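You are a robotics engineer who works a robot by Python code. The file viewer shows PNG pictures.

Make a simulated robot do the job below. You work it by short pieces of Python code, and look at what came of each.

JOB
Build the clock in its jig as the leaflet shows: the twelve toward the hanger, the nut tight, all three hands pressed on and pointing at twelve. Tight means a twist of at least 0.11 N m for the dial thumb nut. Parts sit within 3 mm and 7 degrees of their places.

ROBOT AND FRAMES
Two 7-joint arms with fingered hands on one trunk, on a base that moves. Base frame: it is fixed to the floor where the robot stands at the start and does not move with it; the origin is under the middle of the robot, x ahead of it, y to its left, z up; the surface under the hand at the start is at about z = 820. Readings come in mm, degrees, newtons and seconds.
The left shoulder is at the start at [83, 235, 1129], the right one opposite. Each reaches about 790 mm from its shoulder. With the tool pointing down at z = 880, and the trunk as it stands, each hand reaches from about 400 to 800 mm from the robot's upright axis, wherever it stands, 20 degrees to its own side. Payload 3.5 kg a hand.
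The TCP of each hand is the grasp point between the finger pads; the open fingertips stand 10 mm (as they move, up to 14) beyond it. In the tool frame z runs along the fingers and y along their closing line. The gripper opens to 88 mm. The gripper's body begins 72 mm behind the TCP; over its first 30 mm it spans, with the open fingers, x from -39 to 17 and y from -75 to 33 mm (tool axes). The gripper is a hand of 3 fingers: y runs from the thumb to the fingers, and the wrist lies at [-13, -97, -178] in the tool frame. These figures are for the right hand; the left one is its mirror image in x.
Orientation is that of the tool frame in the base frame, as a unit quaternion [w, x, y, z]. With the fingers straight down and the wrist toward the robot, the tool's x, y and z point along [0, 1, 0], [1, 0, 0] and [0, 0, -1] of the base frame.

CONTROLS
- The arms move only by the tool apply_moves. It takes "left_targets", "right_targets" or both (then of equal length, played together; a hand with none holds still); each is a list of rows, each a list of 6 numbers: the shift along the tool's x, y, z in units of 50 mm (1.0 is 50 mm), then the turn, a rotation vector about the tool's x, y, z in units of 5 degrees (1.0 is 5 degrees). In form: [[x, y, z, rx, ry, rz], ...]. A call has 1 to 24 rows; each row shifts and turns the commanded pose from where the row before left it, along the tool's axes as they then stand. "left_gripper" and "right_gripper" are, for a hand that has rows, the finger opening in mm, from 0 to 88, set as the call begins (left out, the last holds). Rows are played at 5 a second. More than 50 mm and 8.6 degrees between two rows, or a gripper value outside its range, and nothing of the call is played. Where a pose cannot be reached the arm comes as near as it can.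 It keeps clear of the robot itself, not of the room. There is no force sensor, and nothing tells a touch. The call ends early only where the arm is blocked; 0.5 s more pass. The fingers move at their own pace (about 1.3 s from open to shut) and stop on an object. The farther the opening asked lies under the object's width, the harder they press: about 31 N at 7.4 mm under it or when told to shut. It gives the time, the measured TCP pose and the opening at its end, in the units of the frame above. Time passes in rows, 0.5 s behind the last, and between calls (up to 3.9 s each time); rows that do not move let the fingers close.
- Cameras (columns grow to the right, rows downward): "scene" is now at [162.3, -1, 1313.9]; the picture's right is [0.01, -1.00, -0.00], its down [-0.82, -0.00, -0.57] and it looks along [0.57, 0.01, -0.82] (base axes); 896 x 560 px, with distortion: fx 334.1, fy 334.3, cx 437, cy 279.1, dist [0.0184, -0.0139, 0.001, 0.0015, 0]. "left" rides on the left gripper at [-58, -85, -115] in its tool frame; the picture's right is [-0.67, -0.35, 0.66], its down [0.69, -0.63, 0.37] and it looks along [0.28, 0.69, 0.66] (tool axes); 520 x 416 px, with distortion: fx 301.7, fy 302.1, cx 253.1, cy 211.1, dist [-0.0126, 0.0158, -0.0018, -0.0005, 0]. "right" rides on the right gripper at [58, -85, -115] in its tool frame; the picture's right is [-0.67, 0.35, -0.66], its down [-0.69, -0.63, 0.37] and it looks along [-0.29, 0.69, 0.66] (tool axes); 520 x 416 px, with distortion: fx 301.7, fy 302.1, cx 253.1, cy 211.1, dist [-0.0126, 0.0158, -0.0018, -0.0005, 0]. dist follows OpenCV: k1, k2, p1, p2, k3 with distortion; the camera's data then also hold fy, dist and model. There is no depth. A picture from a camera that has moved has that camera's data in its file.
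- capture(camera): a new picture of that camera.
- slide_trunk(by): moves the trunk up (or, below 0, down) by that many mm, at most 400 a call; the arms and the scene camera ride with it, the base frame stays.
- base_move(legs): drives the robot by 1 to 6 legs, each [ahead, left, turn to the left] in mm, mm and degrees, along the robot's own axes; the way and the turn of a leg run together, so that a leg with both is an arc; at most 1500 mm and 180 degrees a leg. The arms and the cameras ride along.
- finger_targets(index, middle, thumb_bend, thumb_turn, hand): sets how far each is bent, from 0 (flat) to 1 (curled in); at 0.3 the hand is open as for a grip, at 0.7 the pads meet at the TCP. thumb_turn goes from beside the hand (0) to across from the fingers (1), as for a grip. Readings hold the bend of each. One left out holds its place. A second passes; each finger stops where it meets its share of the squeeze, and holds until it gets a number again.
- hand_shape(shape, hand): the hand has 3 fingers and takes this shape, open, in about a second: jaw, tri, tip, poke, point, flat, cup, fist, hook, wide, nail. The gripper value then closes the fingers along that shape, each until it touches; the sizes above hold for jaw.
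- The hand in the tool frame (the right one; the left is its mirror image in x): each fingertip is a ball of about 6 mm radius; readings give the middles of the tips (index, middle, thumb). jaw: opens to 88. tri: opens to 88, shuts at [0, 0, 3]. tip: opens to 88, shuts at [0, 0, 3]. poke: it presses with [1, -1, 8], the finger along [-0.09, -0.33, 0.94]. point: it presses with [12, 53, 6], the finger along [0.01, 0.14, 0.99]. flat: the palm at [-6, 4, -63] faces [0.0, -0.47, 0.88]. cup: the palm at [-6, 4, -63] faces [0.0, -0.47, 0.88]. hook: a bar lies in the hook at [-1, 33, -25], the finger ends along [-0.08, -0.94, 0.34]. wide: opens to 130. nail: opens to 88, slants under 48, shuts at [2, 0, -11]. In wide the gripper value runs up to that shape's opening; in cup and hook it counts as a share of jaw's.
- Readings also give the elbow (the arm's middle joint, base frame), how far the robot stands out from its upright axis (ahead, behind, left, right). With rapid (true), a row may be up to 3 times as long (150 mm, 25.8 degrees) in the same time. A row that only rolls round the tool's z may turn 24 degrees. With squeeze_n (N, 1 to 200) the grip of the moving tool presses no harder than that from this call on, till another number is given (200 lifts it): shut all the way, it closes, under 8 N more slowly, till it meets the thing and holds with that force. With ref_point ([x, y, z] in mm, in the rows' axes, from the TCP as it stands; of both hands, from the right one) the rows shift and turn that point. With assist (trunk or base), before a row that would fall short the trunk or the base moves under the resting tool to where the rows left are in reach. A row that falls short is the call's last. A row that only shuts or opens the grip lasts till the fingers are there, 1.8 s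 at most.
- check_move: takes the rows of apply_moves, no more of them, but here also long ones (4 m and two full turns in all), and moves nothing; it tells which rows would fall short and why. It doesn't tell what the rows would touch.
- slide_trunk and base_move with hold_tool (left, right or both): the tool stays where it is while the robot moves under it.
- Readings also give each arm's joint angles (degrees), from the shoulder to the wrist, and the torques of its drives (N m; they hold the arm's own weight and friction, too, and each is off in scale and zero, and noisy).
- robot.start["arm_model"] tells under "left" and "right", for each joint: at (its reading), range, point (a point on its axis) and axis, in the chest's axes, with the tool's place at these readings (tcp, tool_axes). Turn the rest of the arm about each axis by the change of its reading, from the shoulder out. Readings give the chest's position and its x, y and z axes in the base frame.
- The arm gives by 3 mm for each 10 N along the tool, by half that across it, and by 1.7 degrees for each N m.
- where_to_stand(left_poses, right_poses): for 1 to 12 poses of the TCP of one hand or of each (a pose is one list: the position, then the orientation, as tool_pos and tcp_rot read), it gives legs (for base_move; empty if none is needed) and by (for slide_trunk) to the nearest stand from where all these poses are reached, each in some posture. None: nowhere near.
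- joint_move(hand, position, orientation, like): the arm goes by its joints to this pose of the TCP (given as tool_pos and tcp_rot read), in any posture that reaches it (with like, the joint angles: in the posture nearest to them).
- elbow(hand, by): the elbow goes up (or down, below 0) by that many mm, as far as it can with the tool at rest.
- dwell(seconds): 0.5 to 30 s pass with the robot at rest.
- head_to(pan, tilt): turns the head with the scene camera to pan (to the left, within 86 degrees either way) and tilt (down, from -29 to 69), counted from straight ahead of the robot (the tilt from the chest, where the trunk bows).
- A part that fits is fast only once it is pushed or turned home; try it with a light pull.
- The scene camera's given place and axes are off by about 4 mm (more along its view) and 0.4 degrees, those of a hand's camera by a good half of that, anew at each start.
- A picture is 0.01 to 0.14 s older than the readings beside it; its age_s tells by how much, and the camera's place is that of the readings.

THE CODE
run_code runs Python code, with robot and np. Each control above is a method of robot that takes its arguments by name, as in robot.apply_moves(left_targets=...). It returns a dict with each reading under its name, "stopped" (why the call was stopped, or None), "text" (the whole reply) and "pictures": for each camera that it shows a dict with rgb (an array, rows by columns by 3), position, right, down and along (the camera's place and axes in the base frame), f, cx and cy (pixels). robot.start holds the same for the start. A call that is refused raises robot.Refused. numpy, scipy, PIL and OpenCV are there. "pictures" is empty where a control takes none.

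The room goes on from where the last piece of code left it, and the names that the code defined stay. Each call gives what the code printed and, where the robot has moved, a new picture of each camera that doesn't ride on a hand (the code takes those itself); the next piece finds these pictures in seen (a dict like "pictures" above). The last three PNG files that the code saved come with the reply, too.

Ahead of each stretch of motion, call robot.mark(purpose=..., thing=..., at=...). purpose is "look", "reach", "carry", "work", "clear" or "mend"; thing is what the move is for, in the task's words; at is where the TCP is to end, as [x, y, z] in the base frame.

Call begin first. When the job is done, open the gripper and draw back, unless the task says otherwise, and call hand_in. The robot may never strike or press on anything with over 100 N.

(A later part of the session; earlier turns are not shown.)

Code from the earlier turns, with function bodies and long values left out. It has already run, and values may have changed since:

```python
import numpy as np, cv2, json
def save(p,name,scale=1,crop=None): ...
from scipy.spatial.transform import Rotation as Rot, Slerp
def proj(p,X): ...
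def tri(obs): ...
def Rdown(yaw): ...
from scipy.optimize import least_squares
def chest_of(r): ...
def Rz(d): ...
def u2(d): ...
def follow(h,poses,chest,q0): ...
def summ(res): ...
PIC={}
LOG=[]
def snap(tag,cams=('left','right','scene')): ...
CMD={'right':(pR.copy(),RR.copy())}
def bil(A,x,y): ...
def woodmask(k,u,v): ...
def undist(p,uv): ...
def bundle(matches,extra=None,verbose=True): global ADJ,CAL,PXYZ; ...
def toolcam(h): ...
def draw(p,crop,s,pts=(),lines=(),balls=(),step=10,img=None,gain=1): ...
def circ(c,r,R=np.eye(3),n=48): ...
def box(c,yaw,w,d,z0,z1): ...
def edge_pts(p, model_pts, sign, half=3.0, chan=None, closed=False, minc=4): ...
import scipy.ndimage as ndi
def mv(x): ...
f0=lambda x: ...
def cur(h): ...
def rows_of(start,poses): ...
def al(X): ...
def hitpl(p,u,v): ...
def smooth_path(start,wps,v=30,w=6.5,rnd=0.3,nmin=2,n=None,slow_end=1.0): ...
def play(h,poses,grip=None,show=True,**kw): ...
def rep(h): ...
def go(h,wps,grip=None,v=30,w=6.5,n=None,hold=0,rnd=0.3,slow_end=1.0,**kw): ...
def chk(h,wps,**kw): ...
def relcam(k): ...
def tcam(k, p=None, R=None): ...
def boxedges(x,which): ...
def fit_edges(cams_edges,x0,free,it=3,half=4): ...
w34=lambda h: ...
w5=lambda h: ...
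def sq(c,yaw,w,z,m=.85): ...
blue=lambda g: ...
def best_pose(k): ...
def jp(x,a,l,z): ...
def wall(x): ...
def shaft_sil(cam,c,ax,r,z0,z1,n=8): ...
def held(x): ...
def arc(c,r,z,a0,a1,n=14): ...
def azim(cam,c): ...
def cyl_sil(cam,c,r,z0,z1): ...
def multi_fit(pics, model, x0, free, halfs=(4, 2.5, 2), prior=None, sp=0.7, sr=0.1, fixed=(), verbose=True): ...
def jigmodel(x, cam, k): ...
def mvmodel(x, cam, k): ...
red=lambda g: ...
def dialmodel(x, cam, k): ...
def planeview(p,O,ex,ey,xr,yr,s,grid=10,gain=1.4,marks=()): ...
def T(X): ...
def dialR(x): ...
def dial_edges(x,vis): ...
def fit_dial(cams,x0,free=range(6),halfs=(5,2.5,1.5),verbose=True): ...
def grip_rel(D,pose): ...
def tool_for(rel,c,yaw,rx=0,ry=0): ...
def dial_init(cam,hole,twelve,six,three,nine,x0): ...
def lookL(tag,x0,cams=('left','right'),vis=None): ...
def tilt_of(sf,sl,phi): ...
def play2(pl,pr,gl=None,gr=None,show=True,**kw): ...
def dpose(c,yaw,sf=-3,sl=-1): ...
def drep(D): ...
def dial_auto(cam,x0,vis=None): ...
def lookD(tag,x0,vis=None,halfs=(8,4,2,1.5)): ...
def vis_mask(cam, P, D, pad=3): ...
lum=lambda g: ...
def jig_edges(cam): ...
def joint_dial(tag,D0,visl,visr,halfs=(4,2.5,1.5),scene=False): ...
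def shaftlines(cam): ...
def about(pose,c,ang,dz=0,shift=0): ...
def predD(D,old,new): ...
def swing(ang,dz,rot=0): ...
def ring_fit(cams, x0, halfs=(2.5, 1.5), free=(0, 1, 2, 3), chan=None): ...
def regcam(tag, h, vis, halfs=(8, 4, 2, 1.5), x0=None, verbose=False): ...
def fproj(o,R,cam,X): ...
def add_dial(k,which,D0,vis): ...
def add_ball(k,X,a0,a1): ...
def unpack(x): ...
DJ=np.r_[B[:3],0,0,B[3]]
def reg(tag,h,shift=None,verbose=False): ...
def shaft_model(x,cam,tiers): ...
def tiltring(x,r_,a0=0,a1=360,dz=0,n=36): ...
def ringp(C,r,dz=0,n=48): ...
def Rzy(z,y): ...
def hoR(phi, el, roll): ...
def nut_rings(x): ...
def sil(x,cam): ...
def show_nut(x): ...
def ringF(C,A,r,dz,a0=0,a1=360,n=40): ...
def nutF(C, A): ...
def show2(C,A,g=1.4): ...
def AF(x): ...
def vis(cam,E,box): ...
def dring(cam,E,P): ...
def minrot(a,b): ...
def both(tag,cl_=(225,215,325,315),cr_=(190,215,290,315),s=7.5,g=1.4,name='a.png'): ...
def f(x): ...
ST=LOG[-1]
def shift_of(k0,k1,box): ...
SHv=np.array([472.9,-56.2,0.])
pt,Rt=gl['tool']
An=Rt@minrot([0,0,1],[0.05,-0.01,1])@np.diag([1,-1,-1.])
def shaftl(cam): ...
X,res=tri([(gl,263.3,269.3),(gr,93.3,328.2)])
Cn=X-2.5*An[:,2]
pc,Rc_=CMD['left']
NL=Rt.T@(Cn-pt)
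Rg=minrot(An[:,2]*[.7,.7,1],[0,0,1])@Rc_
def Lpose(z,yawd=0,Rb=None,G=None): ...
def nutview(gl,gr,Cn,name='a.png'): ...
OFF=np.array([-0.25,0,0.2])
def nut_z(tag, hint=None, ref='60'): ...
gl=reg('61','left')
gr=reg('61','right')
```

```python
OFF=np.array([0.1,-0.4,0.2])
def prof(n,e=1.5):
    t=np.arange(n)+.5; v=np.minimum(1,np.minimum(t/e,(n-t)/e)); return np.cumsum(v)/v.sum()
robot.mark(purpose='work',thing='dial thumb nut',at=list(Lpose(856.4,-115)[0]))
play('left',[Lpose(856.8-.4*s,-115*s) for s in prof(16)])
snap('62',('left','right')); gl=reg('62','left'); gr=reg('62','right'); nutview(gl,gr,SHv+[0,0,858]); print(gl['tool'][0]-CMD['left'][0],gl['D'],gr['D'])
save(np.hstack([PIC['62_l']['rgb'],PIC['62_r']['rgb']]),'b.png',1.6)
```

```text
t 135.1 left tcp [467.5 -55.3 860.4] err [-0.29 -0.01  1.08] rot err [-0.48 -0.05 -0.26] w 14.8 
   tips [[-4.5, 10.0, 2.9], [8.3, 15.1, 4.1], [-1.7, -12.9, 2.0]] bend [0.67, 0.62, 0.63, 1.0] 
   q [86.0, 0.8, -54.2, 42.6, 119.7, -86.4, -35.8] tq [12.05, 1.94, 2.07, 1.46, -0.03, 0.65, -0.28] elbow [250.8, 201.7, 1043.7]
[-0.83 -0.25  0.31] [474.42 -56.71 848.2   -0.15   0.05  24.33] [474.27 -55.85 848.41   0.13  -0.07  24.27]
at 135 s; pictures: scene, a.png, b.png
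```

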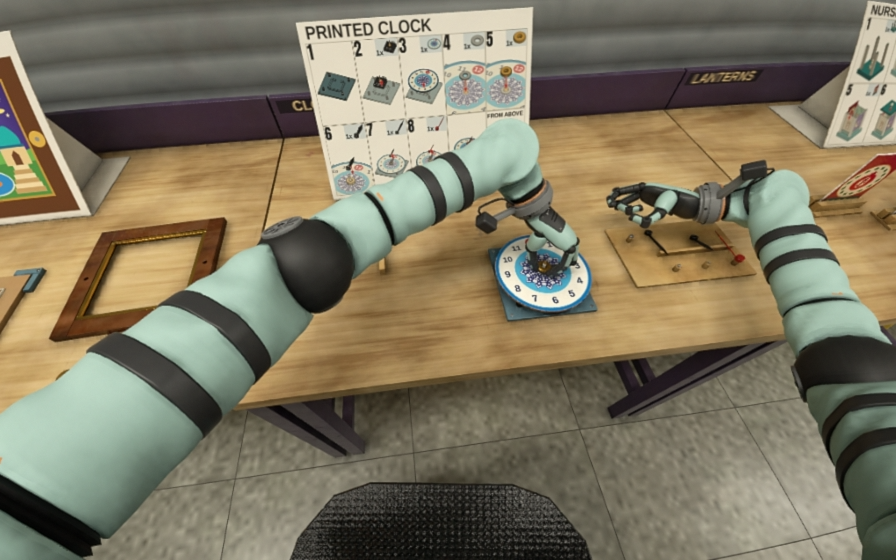

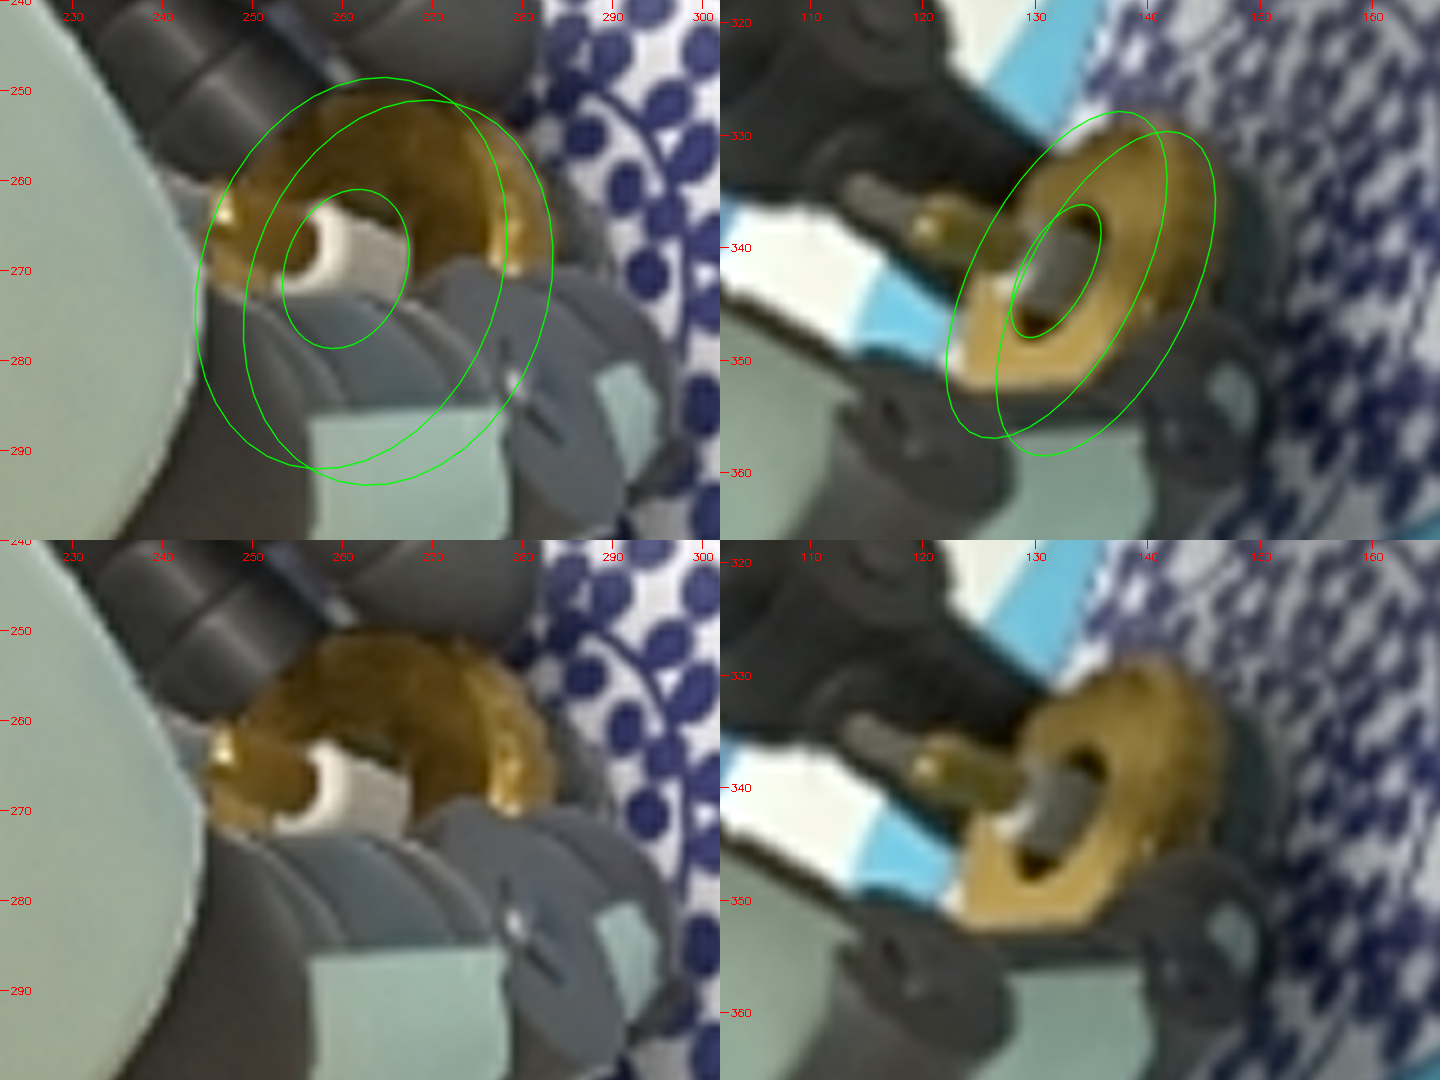

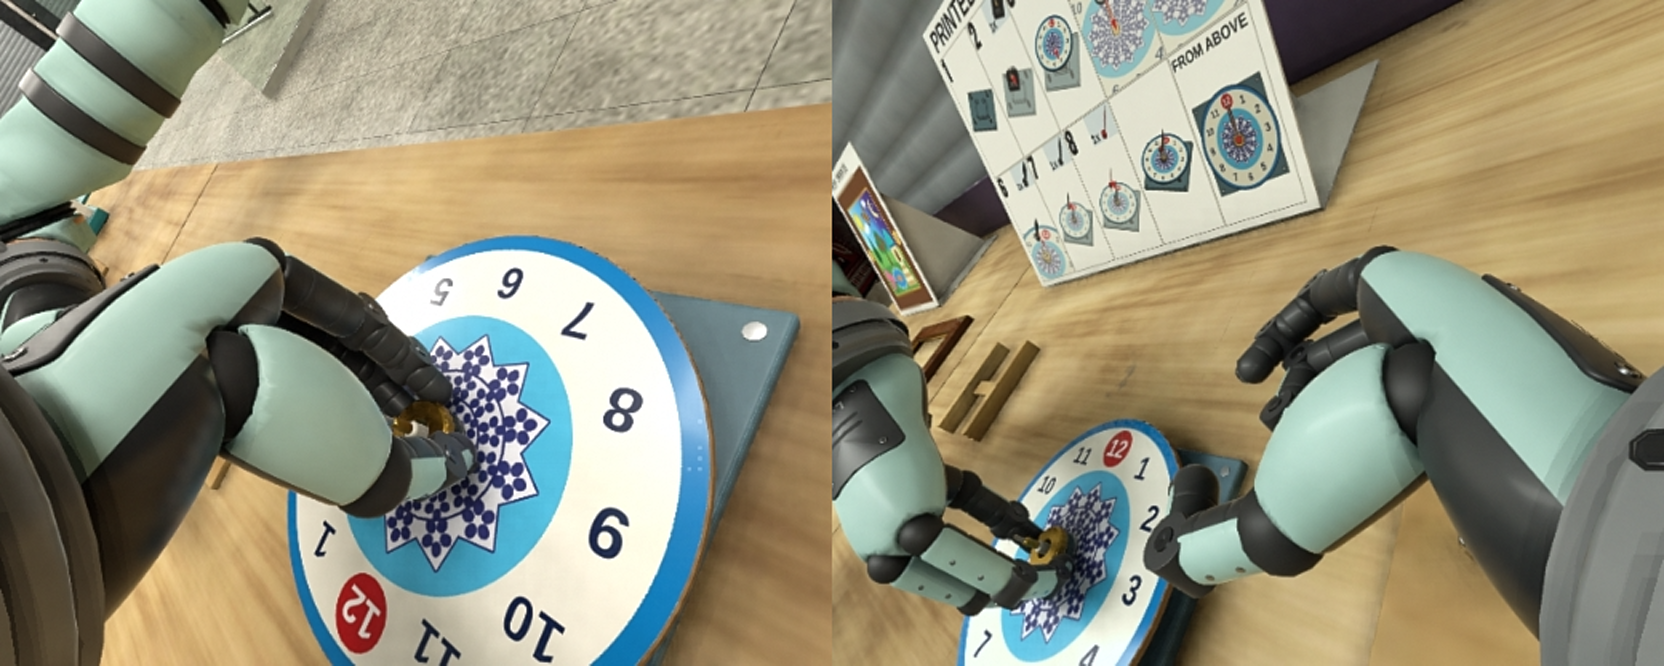

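```python
def Lp(z,yaw):  # true TCP height z, TCP on the shaft axis
    s=np.clip((20-yaw)/115,-.2,1.1); off=np.array([0.2,-0.6,0.1])*(1-s)+np.array([-0.7,-0.25,0.2])*s
    R_=Rdown(yaw); return (SHv+[0,0,z]-R_@np.array([1.2,0,0])-off,R_)
def yaw_of(R_): return np.degrees(np.arctan2(R_[1,1],R_[0,1]))
def back(z,y1=35,n=8,op=30):
    p0,R0=CMD['left']; y0=yaw_of(R0); a=Lp(z,y0); dp=p0-a[0]; dR=Rot.from_matrix(R0@a[1].T).as_rotvec(); ps=[(p0,R0)]
    for s in prof(n):
        p,R_=Lp(z,y0+(y1-y0)*s); ps.append((p+dp*(1-s),Rot.from_rotvec(dR*(1-s)).as_matrix()@R_))
    return play('left',ps,grip=op,show=False,rapid=True)
def stroke(z0,z1,y1=-100,n=12,sq=10,wait=2):
    y0=yaw_of(CMD['left'][1]); ps=[Lp(z0,y0)]*wait+[Lp(z0+(z1-z0)*s,y0+(y1-y0)*s) for s in prof(n)]
    return play('left',ps,grip=0,show=False,rapid=True,squeeze_n=sq)
print(robot.check_move(left_targets=rows_of(CMD['left'],[Lp(860.7,y) for y in list(np.linspace(-95,35,8))+list(np.linspace(35,-100,9))]))['text'])
robot.mark(purpose='work',thing='dial thumb nut',at=list(Lp(860.3,-100)[0]))
back(860.9); rep('left'); snap('63',('left','right'))
stroke(860.9,860.4); rep('left'); snap('64',('left','right'))
save(np.vstack([np.hstack([draw(PIC[t+'_l'],(230,235,310,295),7,gain=1.3),draw(PIC[t+'_r'],(104,318,168,366),8.75,gain=1.3)]) for t in('62','63','64')]),'a.png',1)
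```

```text
every row is in reach
left fingertips at the last pose, as now bent (base frame): [[466.0, -64.0, 858.0], [479.0, -72.0, 857.0], [474.0, -42.0, 859.0]]
t 138.2 left tcp [474.8 -56.  861.6] err [1.53 0.54 0.79] rot err [-0.15 -0.05  0.08] w 30.8 
   tips [[-5.8, 21.0, 3.3], [9.6, 21.5, 4.1], [0.3, -21.5, 1.2]] bend [0.56, 0.56, 0.56, 1.0] 
   q [100.7, -4.6, -83.1, 59.4, 88.1, -108.5, 142.5] tq [10.07, 2.34, 2.64, -0.49, -0.45, -0.13, -0.14] elbow [250.6, 152.7, 1096.5]
t 142.1 left tcp [472.3 -57.9 860.8] err [-0.16 -2.14  0.6 ] rot err [-0.44  0.27  0.13] w 16.3 
   tips [[-4.7, 12.8, 2.4], [8.9, 12.0, 2.9], [-0.7, -16.2, 2.3]] bend [0.64, 0.65, 0.61, 1.0] 
   q [89.9, 0.0, -60.5, 37.0, 128.1, -85.4, -44.5] tq [12.18, 2.08, 1.93, 1.42, -0.03, 0.53, -0.17] elbow [255.3, 190.5, 1063.0]
at 142 s; pictures: scene, a.png
```

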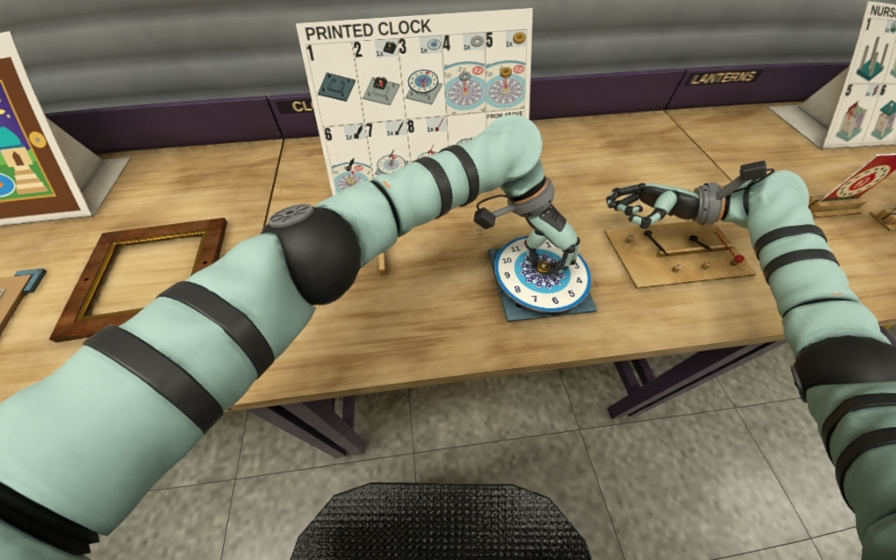

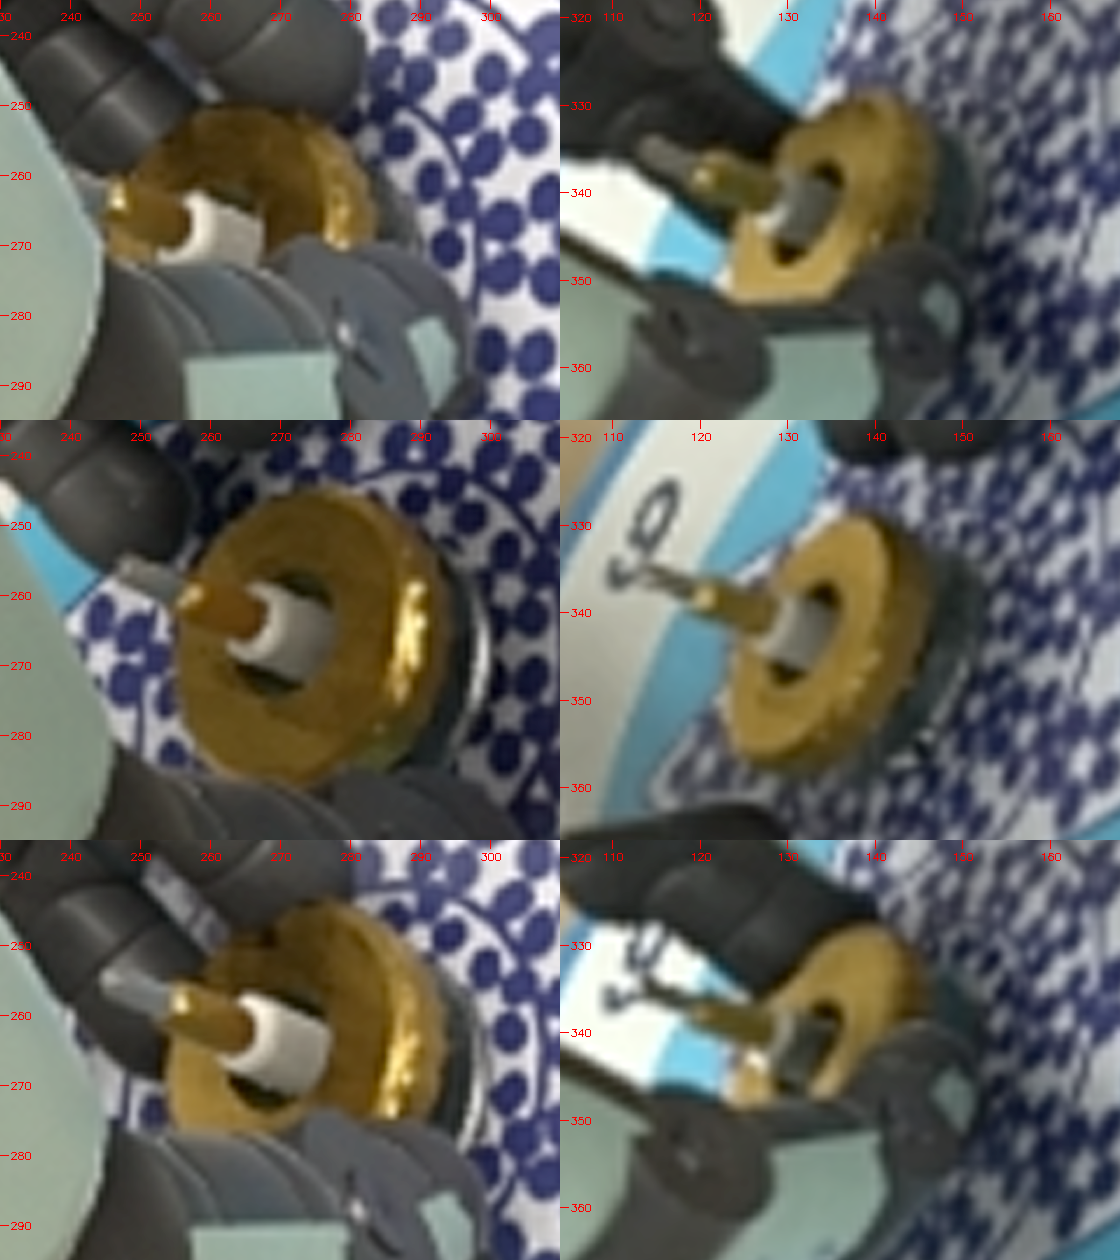

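```python
back(860.5); snap('65',('left','right'))
def nutz(tag):
    g=reg(tag,'left'); az=azim(g,SHv)
    blue=lambda im: im[...,0]-im[...,2]
    # far half of the top face's outline and the white shaft's top, both about one free axis
    x=np.r_[SHv[:2],860.,10.9]; out=[]
    for it in range(4):
        E=ringp(x,x[3],n=60)[:-1]; a=(np.degrees(np.arctan2(E[:,1]-x[1],E[:,0]-x[0]))-az+180)%360-180; o=np.argsort(a); E=E[o][np.abs(a[o])<80]; A=np.radians(a[o][np.abs(a[o])<80]+az)
        e=edge_pts(g,E,0,3 if it<2 else 1.5,chan=blue)
        def f(y):
            uv=proj(g,np.c_[SHv[0]+y[1]*np.cos(A),SHv[1]+y[1]*np.sin(A),np.full(len(A),y[0])]); return np.r_[[(uv[i]-P)@n for i,P,n in e],(y[1]-10.9)*3]
        s=least_squares(f,x[2:],loss='soft_l1',f_scale=.3); x[2:]=s.x
    return x[2],x[3],g
for t in('63','65'):
    z,r_,g=nutz(t); print(t,z,r_,g['D'])
print(shift_of('63_r','65_r',(124,330,141,357)),shift_of('63_r','65_r',(112,332,126,343)))
gr=reg('65','right'); print(proj(gr,SHv+[0,0,859])-proj(gr,SHv+[0,0,860]))
save(np.vstack([np.hstack([draw(PIC[t+'_l'],(230,235,310,295),7,gain=1.3),draw(PIC[t+'_r'],(104,318,168,366),8.75,gain=1.3)]) for t in('63','65')]),'a.png',1)
```

```text
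63 859.371298860313 10.976290465006322 [474.15 -57.06 848.28  -0.02   0.    24.38]
65 859.1580481358928 10.885518959262129 [472.48 -56.35 848.17   0.07  -0.15  25.28]
[-0.12 -0.03] [-0.07 -0.02]
[1.01 0.38]
at 145 s; pictures: scene, a.png
```

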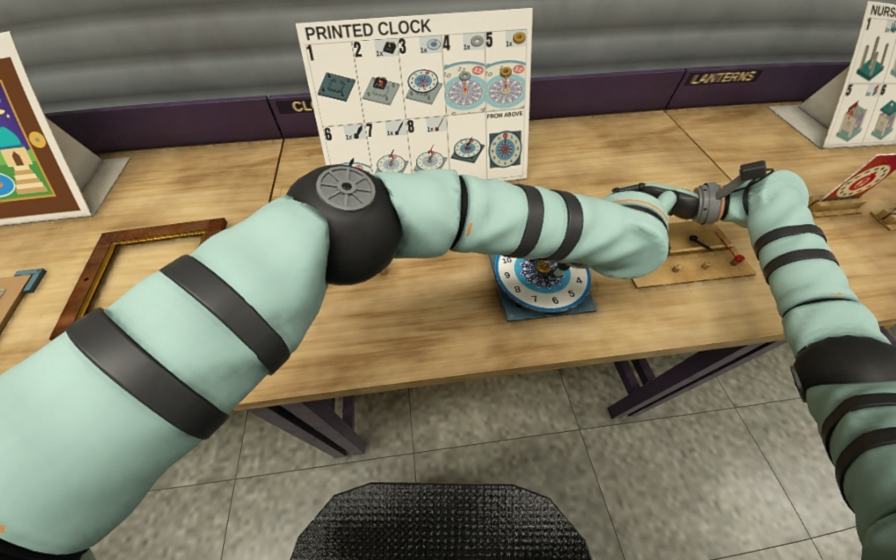

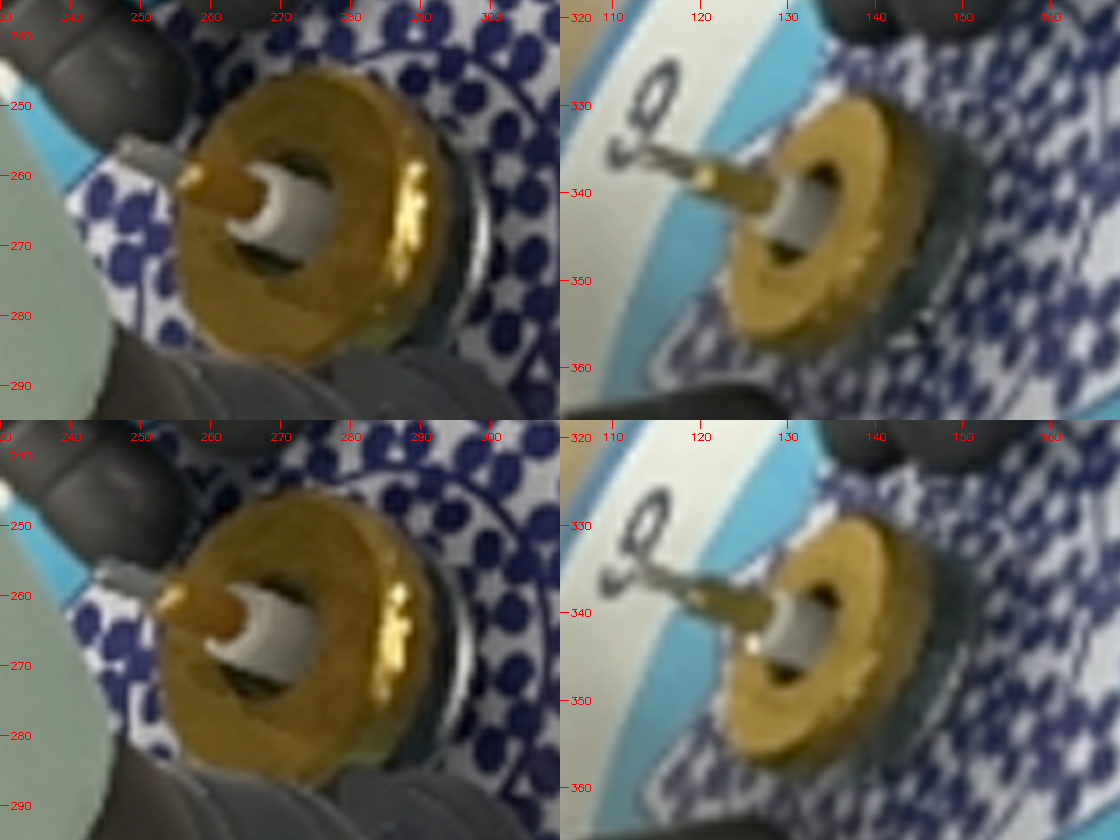

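```python
def prof_along(tag,h,P0,P1,chan,wid=1.5,n=200):
    im=np.asarray(PIC[tag+'_'+h]['rgb']).astype(np.float32); g=chan(im); P0=np.array(P0,float);P1=np.array(P1,float); d=(P1-P0); L=np.linalg.norm(d); d/=L; nn=np.array([-d[1],d[0]])
    t=np.linspace(0,L,n); out=0
    for w in np.linspace(-wid,wid,5): 
        Q=P0+t[:,None]*d+w*nn; out=out+ndi.map_coordinates(g,[Q[:,1],Q[:,0]],order=3)
    return t,out/5
import matplotlib
```

```text
Traceback (most recent call last):
  File "code137", line 7, in <module>
    import matplotlib
ModuleNotFoundError: No module named 'matplotlib'
at 145 s; pictures: none, as the robot has not moved
```

```python
def align(k0,k1,box,d0=(0,0),chan=lambda im:im[...,0]-im[...,2]):
    x0,y0,x1,y1=box; A=ndi.gaussian_filter(chan(np.asarray(PIC[k0]['rgb']).astype(np.float64)),.8); B=ndi.gaussian_filter(chan(np.asarray(PIC[k1]['rgb']).astype(np.float64)),.8)
    yy,xx=np.mgrid[y0:y1,x0:x1]; a=A[yy,xx]
    s=least_squares(lambda d:(ndi.map_coordinates(B,[yy+d[1],xx+d[0]],order=3)*d[2]+d[3]-a).ravel(),[d0[0]+.1,d0[1]+.1,1.,0.1],diff_step=None,loss='soft_l1',f_scale=5); return s.x[:2].round(2)
print('left: brass shaft',align('63_l','65_l',(253,255,270,267),(-2.5,0)),'hole edge',align('63_l','65_l',(271,257,282,275),(-2.5,0)),'outline',align('63_l','65_l',(254,268,264,284),(-2.5,0)),align('63_l','65_l',(260,242,285,252),(-2.5,0)))
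print('right: brass shaft',align('63_r','65_r',(116,333,126,343)),'hole',align('63_r','65_r',(129,336,139,350)),'outline',align('63_r','65_r',(120,345,128,357)),align('63_r','65_r',(128,327,140,335)))
print('61 vs 63 right',align('61_r','63_r',(116,333,126,343)),'hole',align('61_r','63_r',(129,336,139,350)),'outline',align('61_r','63_r',(120,345,128,355)))
for t in('58','61','62','63','64','65'): print(t,reg(t,'right')['D'],reg(t,'left')['D'])
save(np.hstack([draw(PIC[t+'_l'],(245+d,240,300+d,292),14,gain=1.4) for t,d in(('63',0),('65',-3))]),'a.png',1)
```

```text
left: brass shaft [-2.84  0.19] hole edge [-2.36  0.54] outline [-2.06 -0.  ] [-2.42  0.46]
right: brass shaft [-0.25  0.12] hole [-0.18 -0.01] outline [-0.23 -0.23] [-0.22  0.12]
61 vs 63 right [-0.13  0.18] hole [0.32 0.54] outline [0.23 0.67]
58 [474.56 -56.46 848.66   0.14  -0.11  24.08] [473.46 -57.02 847.78  -0.03  -0.04  24.36]
61 [474.04 -55.79 848.4    0.1   -0.13  24.17] [473.13 -56.43 847.39  -0.07  -0.1   24.28]
62 [474.26 -55.88 848.37   0.12  -0.07  24.28] [474.44 -56.75 848.2   -0.15   0.05  24.32]
63 [474.75 -56.1  848.54   0.05  -0.15  24.35] [474.15 -57.06 848.28  -0.02   0.    24.38]
64 [473.93 -55.67 848.29   0.12  -0.05  25.32] [473.02 -56.98 847.96  -0.07   0.03  25.23]
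65 [474.03 -55.78 848.39   0.04  -0.17  25.38] [472.48 -56.35 848.17   0.07  -0.15  25.28]
at 145 s; pictures: a.png
```

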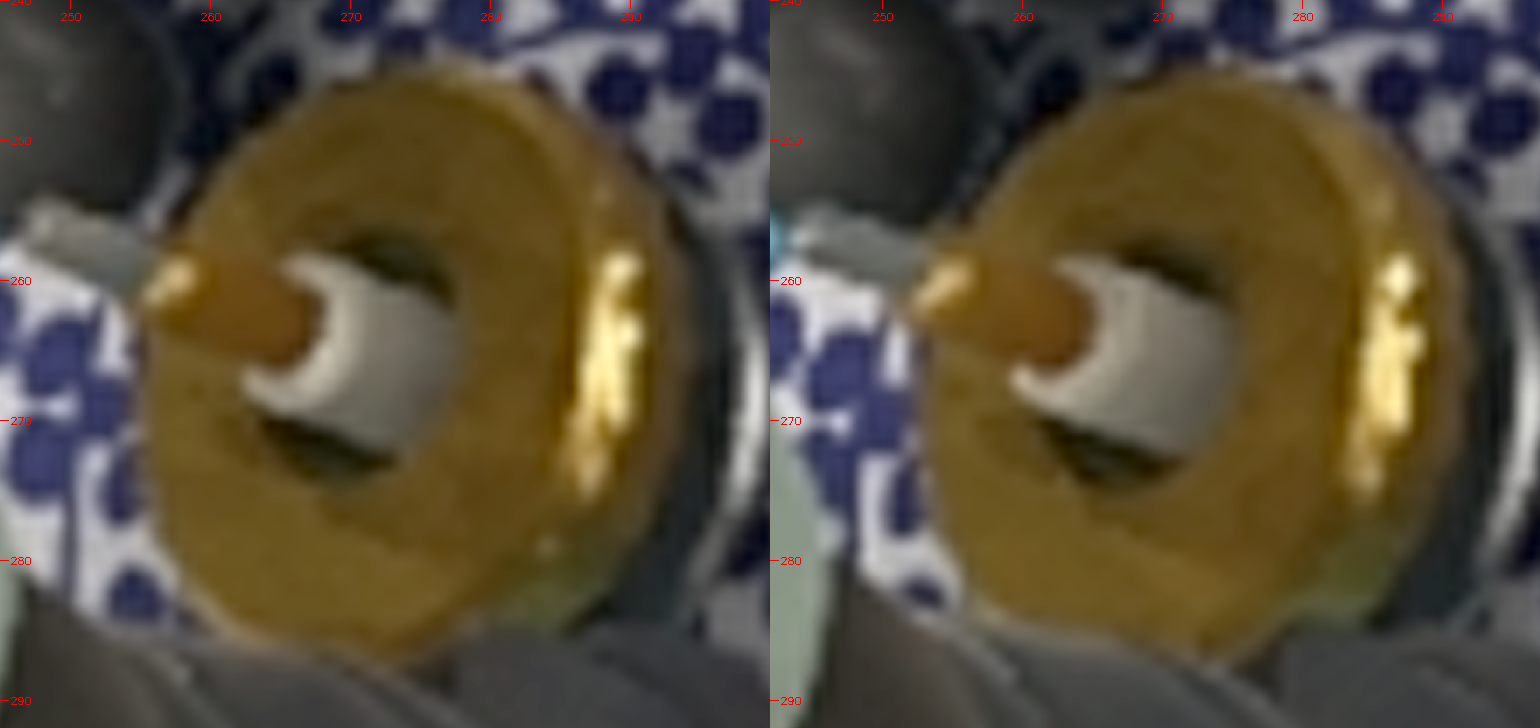

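```python
NZ=[('63',859.37),('65',859.16)]; TAG=65
def cycle(sq=8,y1=-100,n=13):
    global TAG
    zt=NZ[-1][1]; z=max(zt+1.0,858.8)
    stroke(max(CMD['left'][0][2]+0.1-0.2,858.8),max(z-.3,858.8),y1=y1,n=n,sq=sq); e=ST; TAG+=1; snap('%de'%TAG,('left','right'))
    back(max(z-.3,858.8),op=28); t=str(TAG); snap(t,('left','right')); zz,r_,g=nutz(t); NZ.append((t,zz))
    print(t,'t',ST['t'],'nut top %.2f'%zz,'dial',g['D'][[0,1,2,5]],'end tips',e['left_fingertips'],'tq',e['left_joint torques'],e['stopped'],ST['stopped'])
    return g['D'][5]
robot.mark(purpose='work',thing='dial thumb nut',at=list(Lp(860,-100)[0]))
for i in range(3):
    y=cycle()
    if abs(y-23.3)>3.5: break
def sheet(tags,name='a.png'):
    save(np.hstack([np.vstack([draw(PIC[t+'_l'],(240,235,310,295),5.5,gain=1.3)[:330,:385],draw(PIC[t+'_r'],(108,320,164,368),6.875,gain=1.3)[:330,:385]]) for t in tags]),name,1)
sheet([t for t,z in NZ[-4:]])
```

```text
66 t 152.1 nut top 858.89 dial [473.22 -55.88 847.37  25.74] end tips [[-5.2, 12.5, 4.0], [8.6, 12.8, 3.5], [-0.8, -15.6, 1.4]] tq [12.21, 3.46, 2.13, 0.5, -0.31, 0.47, -0.24] None None
67 t 159.5 nut top 858.06 dial [472.94 -56.65 847.98  25.11] end tips [[-5.5, 13.9, 3.8], [10.0, 12.8, 2.7], [0.5, -14.5, 1.8]] tq [12.21, 3.39, 2.26, 0.4, -0.23, 0.37, -0.27] None None
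68 t 166.7 nut top 857.21 dial [472.18 -55.66 847.63  26.52] end tips [[-5.3, 13.7, 4.5], [10.0, 12.4, 2.7], [0.0, -16.5, 2.6]] tq [11.39, 2.98, 1.54, 1.21, 0.01, 0.12, -0.09] None None
at 167 s; pictures: scene, a.png
```

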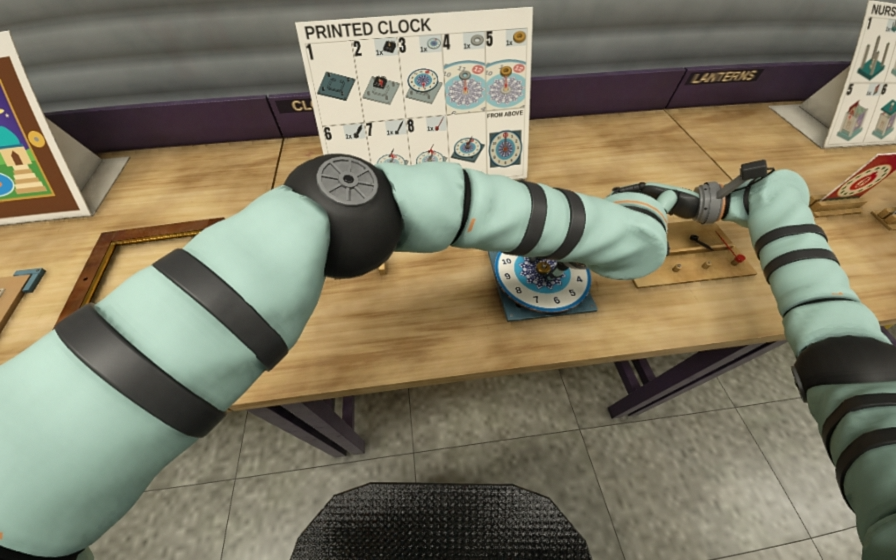

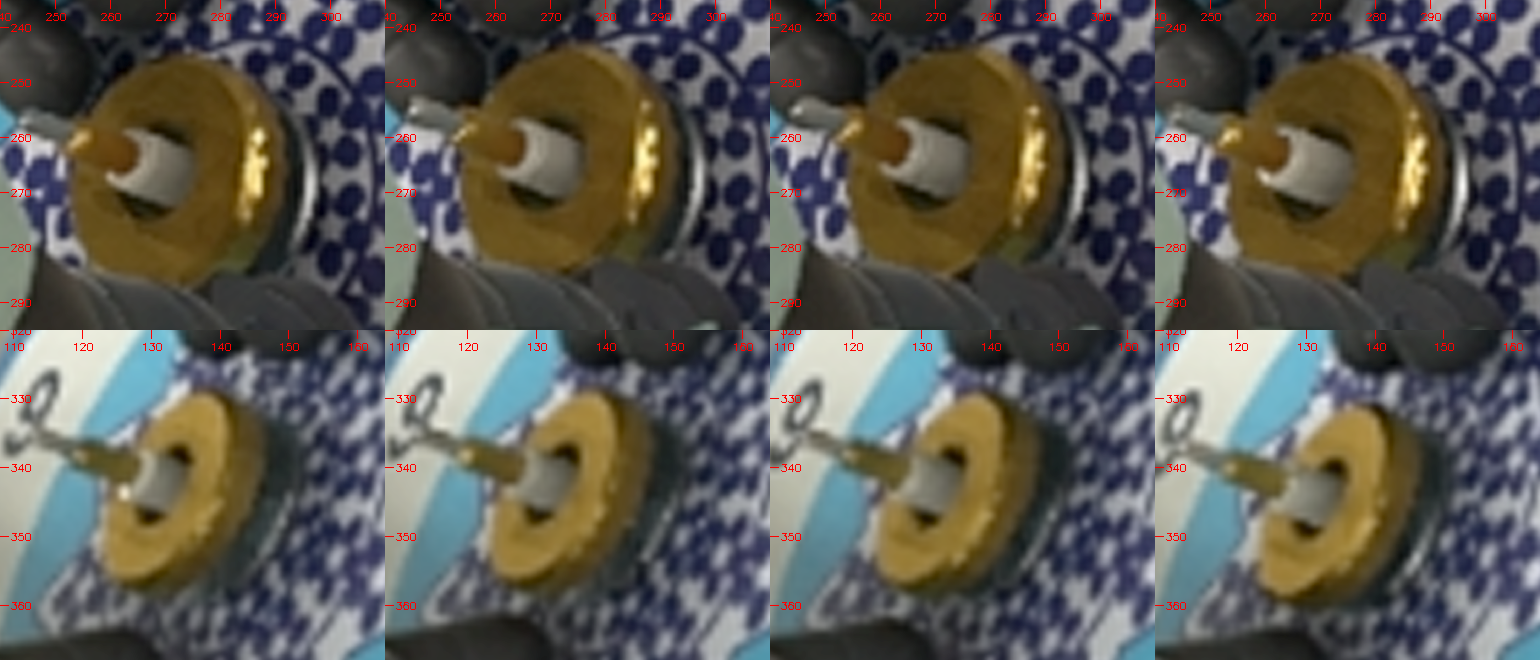

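```python
gray=lambda im:im.mean(2)
for t in('61','63','65','66','67','68'):
    print(t,'jig corner',align('58_r',t+'_r',(235,280,262,300),chan=gray),'leaflet',align('58_r',t+'_r',(130,60,280,170),chan=gray),'pin',align('61_r',t+'_r',(116,332,126,344)),'R',reg(t,'right')['D'])
snap('68',('scene',))
save(np.hstack([draw(PIC[k],(480,225,610,330),6) for k in('47_s','68_s')]),'a.png',1)
save(np.hstack([draw(PIC[k],(70,250,280,416),3.6) for k in('58_r','68_r')]),'b.png',1)
save(np.hstack([PIC['68_l']['rgb'],PIC['68e_l']['rgb']]),'c.png',1.6)
```

```text
61 jig corner [ 0.29 -0.09] leaflet [ 0.18 -0.01] pin [0. 0.] R [474.02 -55.82 848.32   0.09  -0.12  24.17]
63 jig corner [-0.09 -0.16] leaflet [-0.08 -0.03] pin [-0.07  0.19] R [474.73 -56.12 848.46   0.05  -0.15  24.35]
65 jig corner [-0.12 -0.02] leaflet [-0.14  0.02] pin [-0.4  0.3] R [474.01 -55.8  848.31   0.04  -0.18  25.37]
66 jig corner [-0.16 -0.16] leaflet [-0.15 -0.05] pin [-0.38  0.12] R [474.29 -55.46 848.48   0.06  -0.18  25.81]
67 jig corner [-0.19 -0.05] leaflet [-0.23  0.  ] pin [-0.54  0.41] R [474.4  -55.25 848.54   0.06  -0.17  26.57]
68 jig corner [-0.28  0.29] leaflet [-0.45  0.21] pin [-1.72  1.97] R [473.18 -55.64 848.42   0.03  -0.26  27.1 ]
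at 167 s; pictures: a.png, b.png, c.png
```

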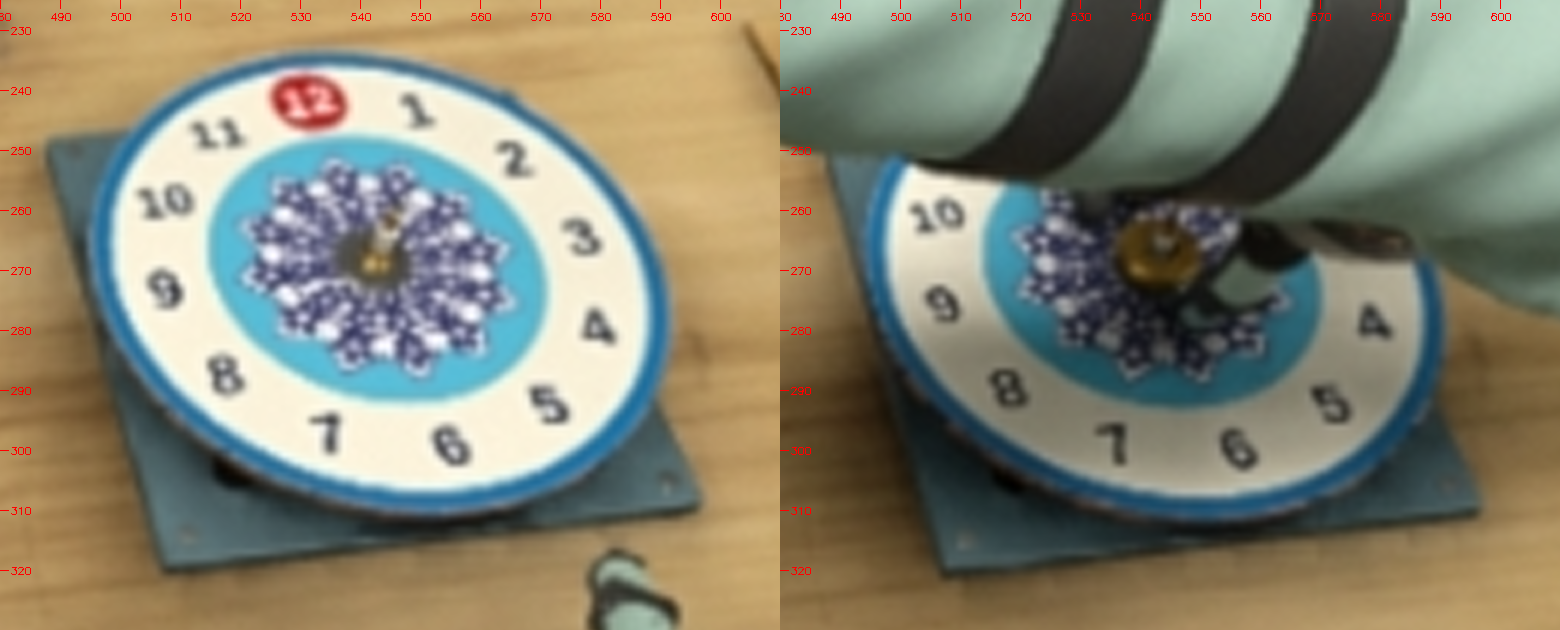

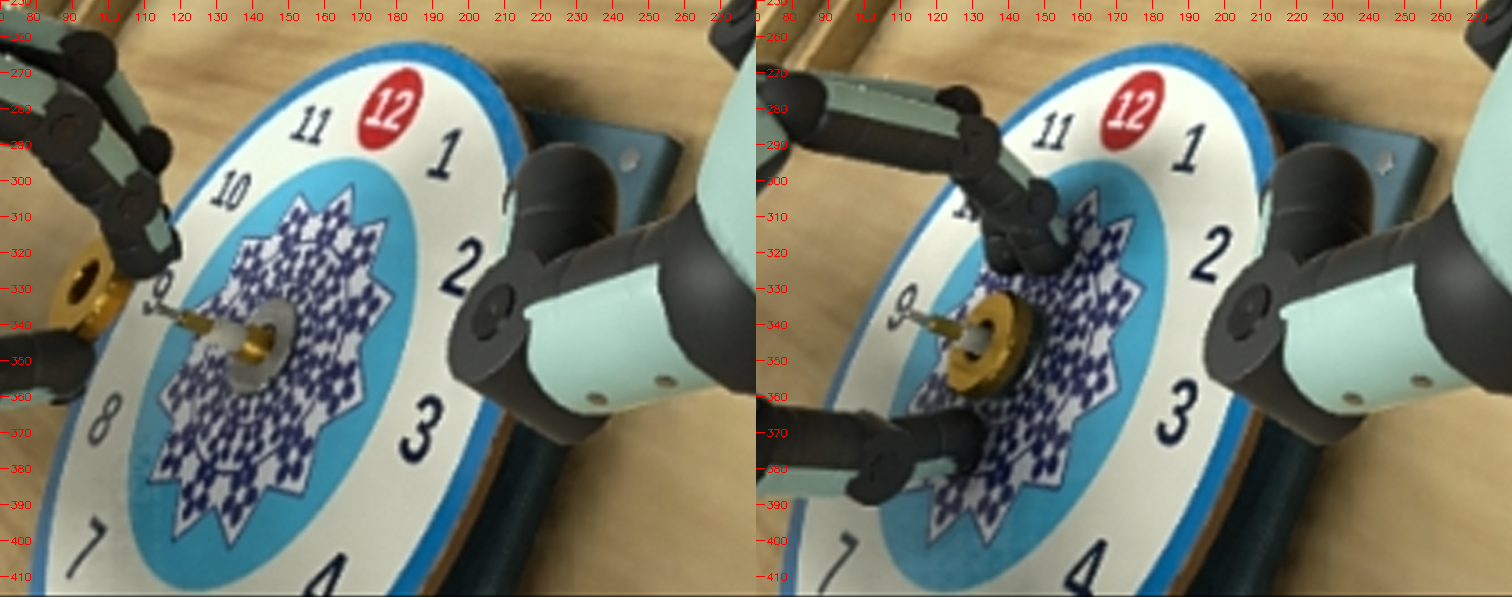

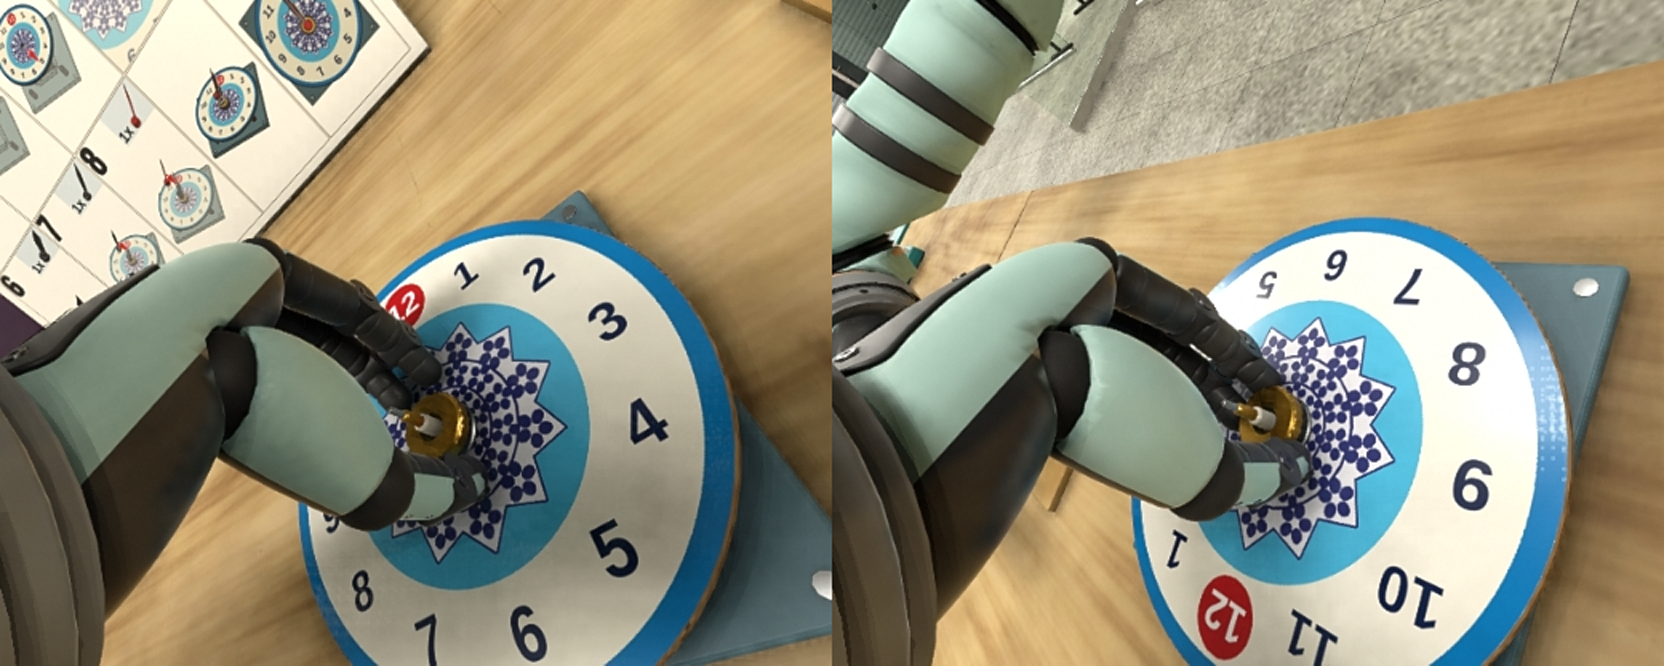

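```python
gr=reg('68','right'); gl=reg('68','left'); print(gr['tool'][0]-CMD['right'][0],best_pose('68_r')[0]-CMD['right'][0],gr['D'],gl['D'])
DC=np.array([473.3,-56.9,0.])
def Vpose(az,rad,z=846.2,pitch=40,half=36.0,off=np.array([-1.2,-1.0,-1.8])):
    R_=hoR(az+180,-pitch,0)[0]; m=DC+np.r_[u2(az)[:2],0]*np.sqrt(rad**2-half**2)+[0,0,z]
    return (m-R_@np.array([0.5,0,3.0])-off,R_)
ch=chest_of(ST); qR=np.array(ST['right_joint angles'])
for az in(-45,-50,-55,-60):
    ps=smooth_path(CMD['right'],[Vpose(az,100,z=862),Vpose(az,91)],v=15); a=follow('right',ps,ch,qR); p_,R_=ps[-1]
    c=tcam('68_r',p_,R_); print(az,len(ps),summ(a),a[-1][0].round(),p_.round(1),'cam',c['position'].round(),proj(c,SHv+[0,0,858]).round(),'body',(p_+R_@[-39,0,-72]).round())
print('left cam',gl['position'])
print([ (s['right_gripper_width'],s['right_fingertips']) for s in LOG if s['right_shape']=='nail' and s['right_gripper_width']>40])
save(draw(gl,(400,200,500,400),4,gain=1.3,lines=[ringp(DJ,80),ringp(DJ,80,-3.5)]),'a.png',1)
```

```text
[-0.14 -2.42 -2.9 ] [-0.18 -0.79 -2.12] [473.18 -55.64 848.42   0.03  -0.26  27.1 ] [472.18 -55.66 847.63   0.04  -0.09  26.52]
-45 9 (e0 m35 s0.28 z916) [  40.   34.    6.   68.  120. -107.   23.] [ 535.4 -116.8  849.5] cam [ 513. -214.  969.] [ 96. 227.] body [ 592. -174.  866.]
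-50 9 (e0 m35 s0.28 z905) [  36.   34.    7.   75.  117. -102.   26.] [ 529.9 -121.9  849.5] cam [ 499. -217.  969.] [ 96. 227.] body [ 581. -183.  866.]
-55 9 (e0 m35 s0.29 z895) [ 31.  34.   8.  81. 114. -97.  29.] [ 523.9 -126.5  849.5] cam [ 485. -219.  969.] [ 96. 227.] body [ 570. -192.  866.]
-60 9 (e0 m35 s0.29 z886) [ 27.  34.   9.  87. 110. -92.  32.] [ 517.6 -130.5  849.5] cam [ 471. -219.  969.] [ 96. 227.] body [ 558. -200.  866.]
left cam [ 435.77 -152.53  975.32]
[(79.6, [[1.6, 45.5, 3.5], [-7.5, -4.4, -37.9], [-0.5, -47.9, 2.3]]), (80.8, [[1.3, 46.6, 2.6], [-7.9, -3.2, -37.7], [-0.4, -47.2, 2.9]])]
at 167 s; pictures: a.png
```

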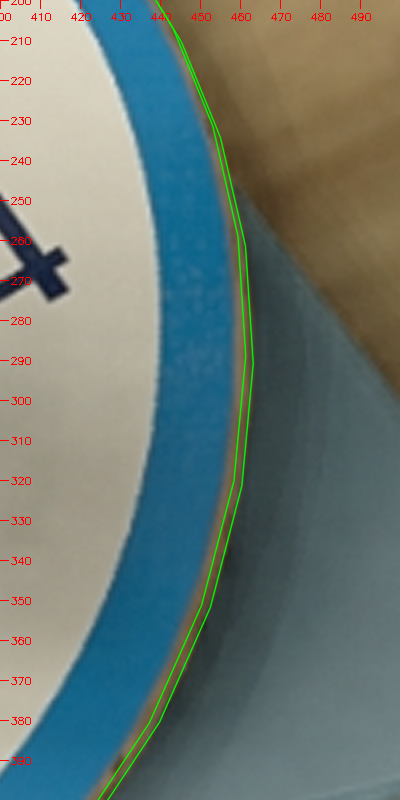

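```python
OR=np.array([-0.6,-1.2,-2.0])
robot.mark(purpose='reach',thing='dial',at=list(Vpose(-43,91,off=OR)[0]))
go('right',[Vpose(-43,102,z=864,off=OR),Vpose(-43,91,off=OR)],grip=60,v=15,slow_end=1.4)
snap('69',('left','right')); gl=reg('69','left'); gr=reg('69','right'); pt,Rt=gr['tool']; print(gr['D'],gl['D'],pt-CMD['right'][0])
tr=[pt+Rt@np.array(t) for t in ST['right_fingertips']]; print([(t.round(1),np.linalg.norm(t[:2]-DJ[:2]).round(1)) for t in tr])
save(np.hstack([draw(gl,(260,60,520,300),3.2,balls=[(t,5.8) for t in tr],gain=1.3),draw(gr,(40,120,340,360),3.2,balls=[(t,5.8) for t in tr],lines=[ringp(DJ,80,n=120),ringp(DJ,80,-3.5,n=120)],gain=1.3)]),'a.png',1)
```

```text
t 168.9 right tcp [ 536.  -116.   847.9] err [-0.94 -1.51 -1.85] rot err [ 0.18 -0.03 -0.23] w 59.9 
   tips [[-0.3, 36.4, -4.4], [-7.7, -2.5, -39.8], [-0.6, -37.3, -4.5]] bend [0.45, 0.93, 0.38, 1.0] 
   q [41.2, 40.9, -6.3, 66.9, 128.0, -98.1, 17.3] tq [12.27, 8.18, 3.7, 3.4, 0.51, 0.28, 0.02] elbow [288.9, -347.2, 937.9]
[473.37 -55.95 847.57   0.04  -0.09  27.02] [472.55 -55.68 847.44  -0.02  -0.08  26.59] [-0.69 -2.46 -1.86]
[(array([563.8, -92.9, 850.5]), np.float64(97.4)), (array([ 560.3, -143.2,  867.4]), np.float64(122.5)), (array([ 513.4, -146.7,  850.2]), np.float64(98.4))]
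at 169 s; pictures: scene, a.png
```

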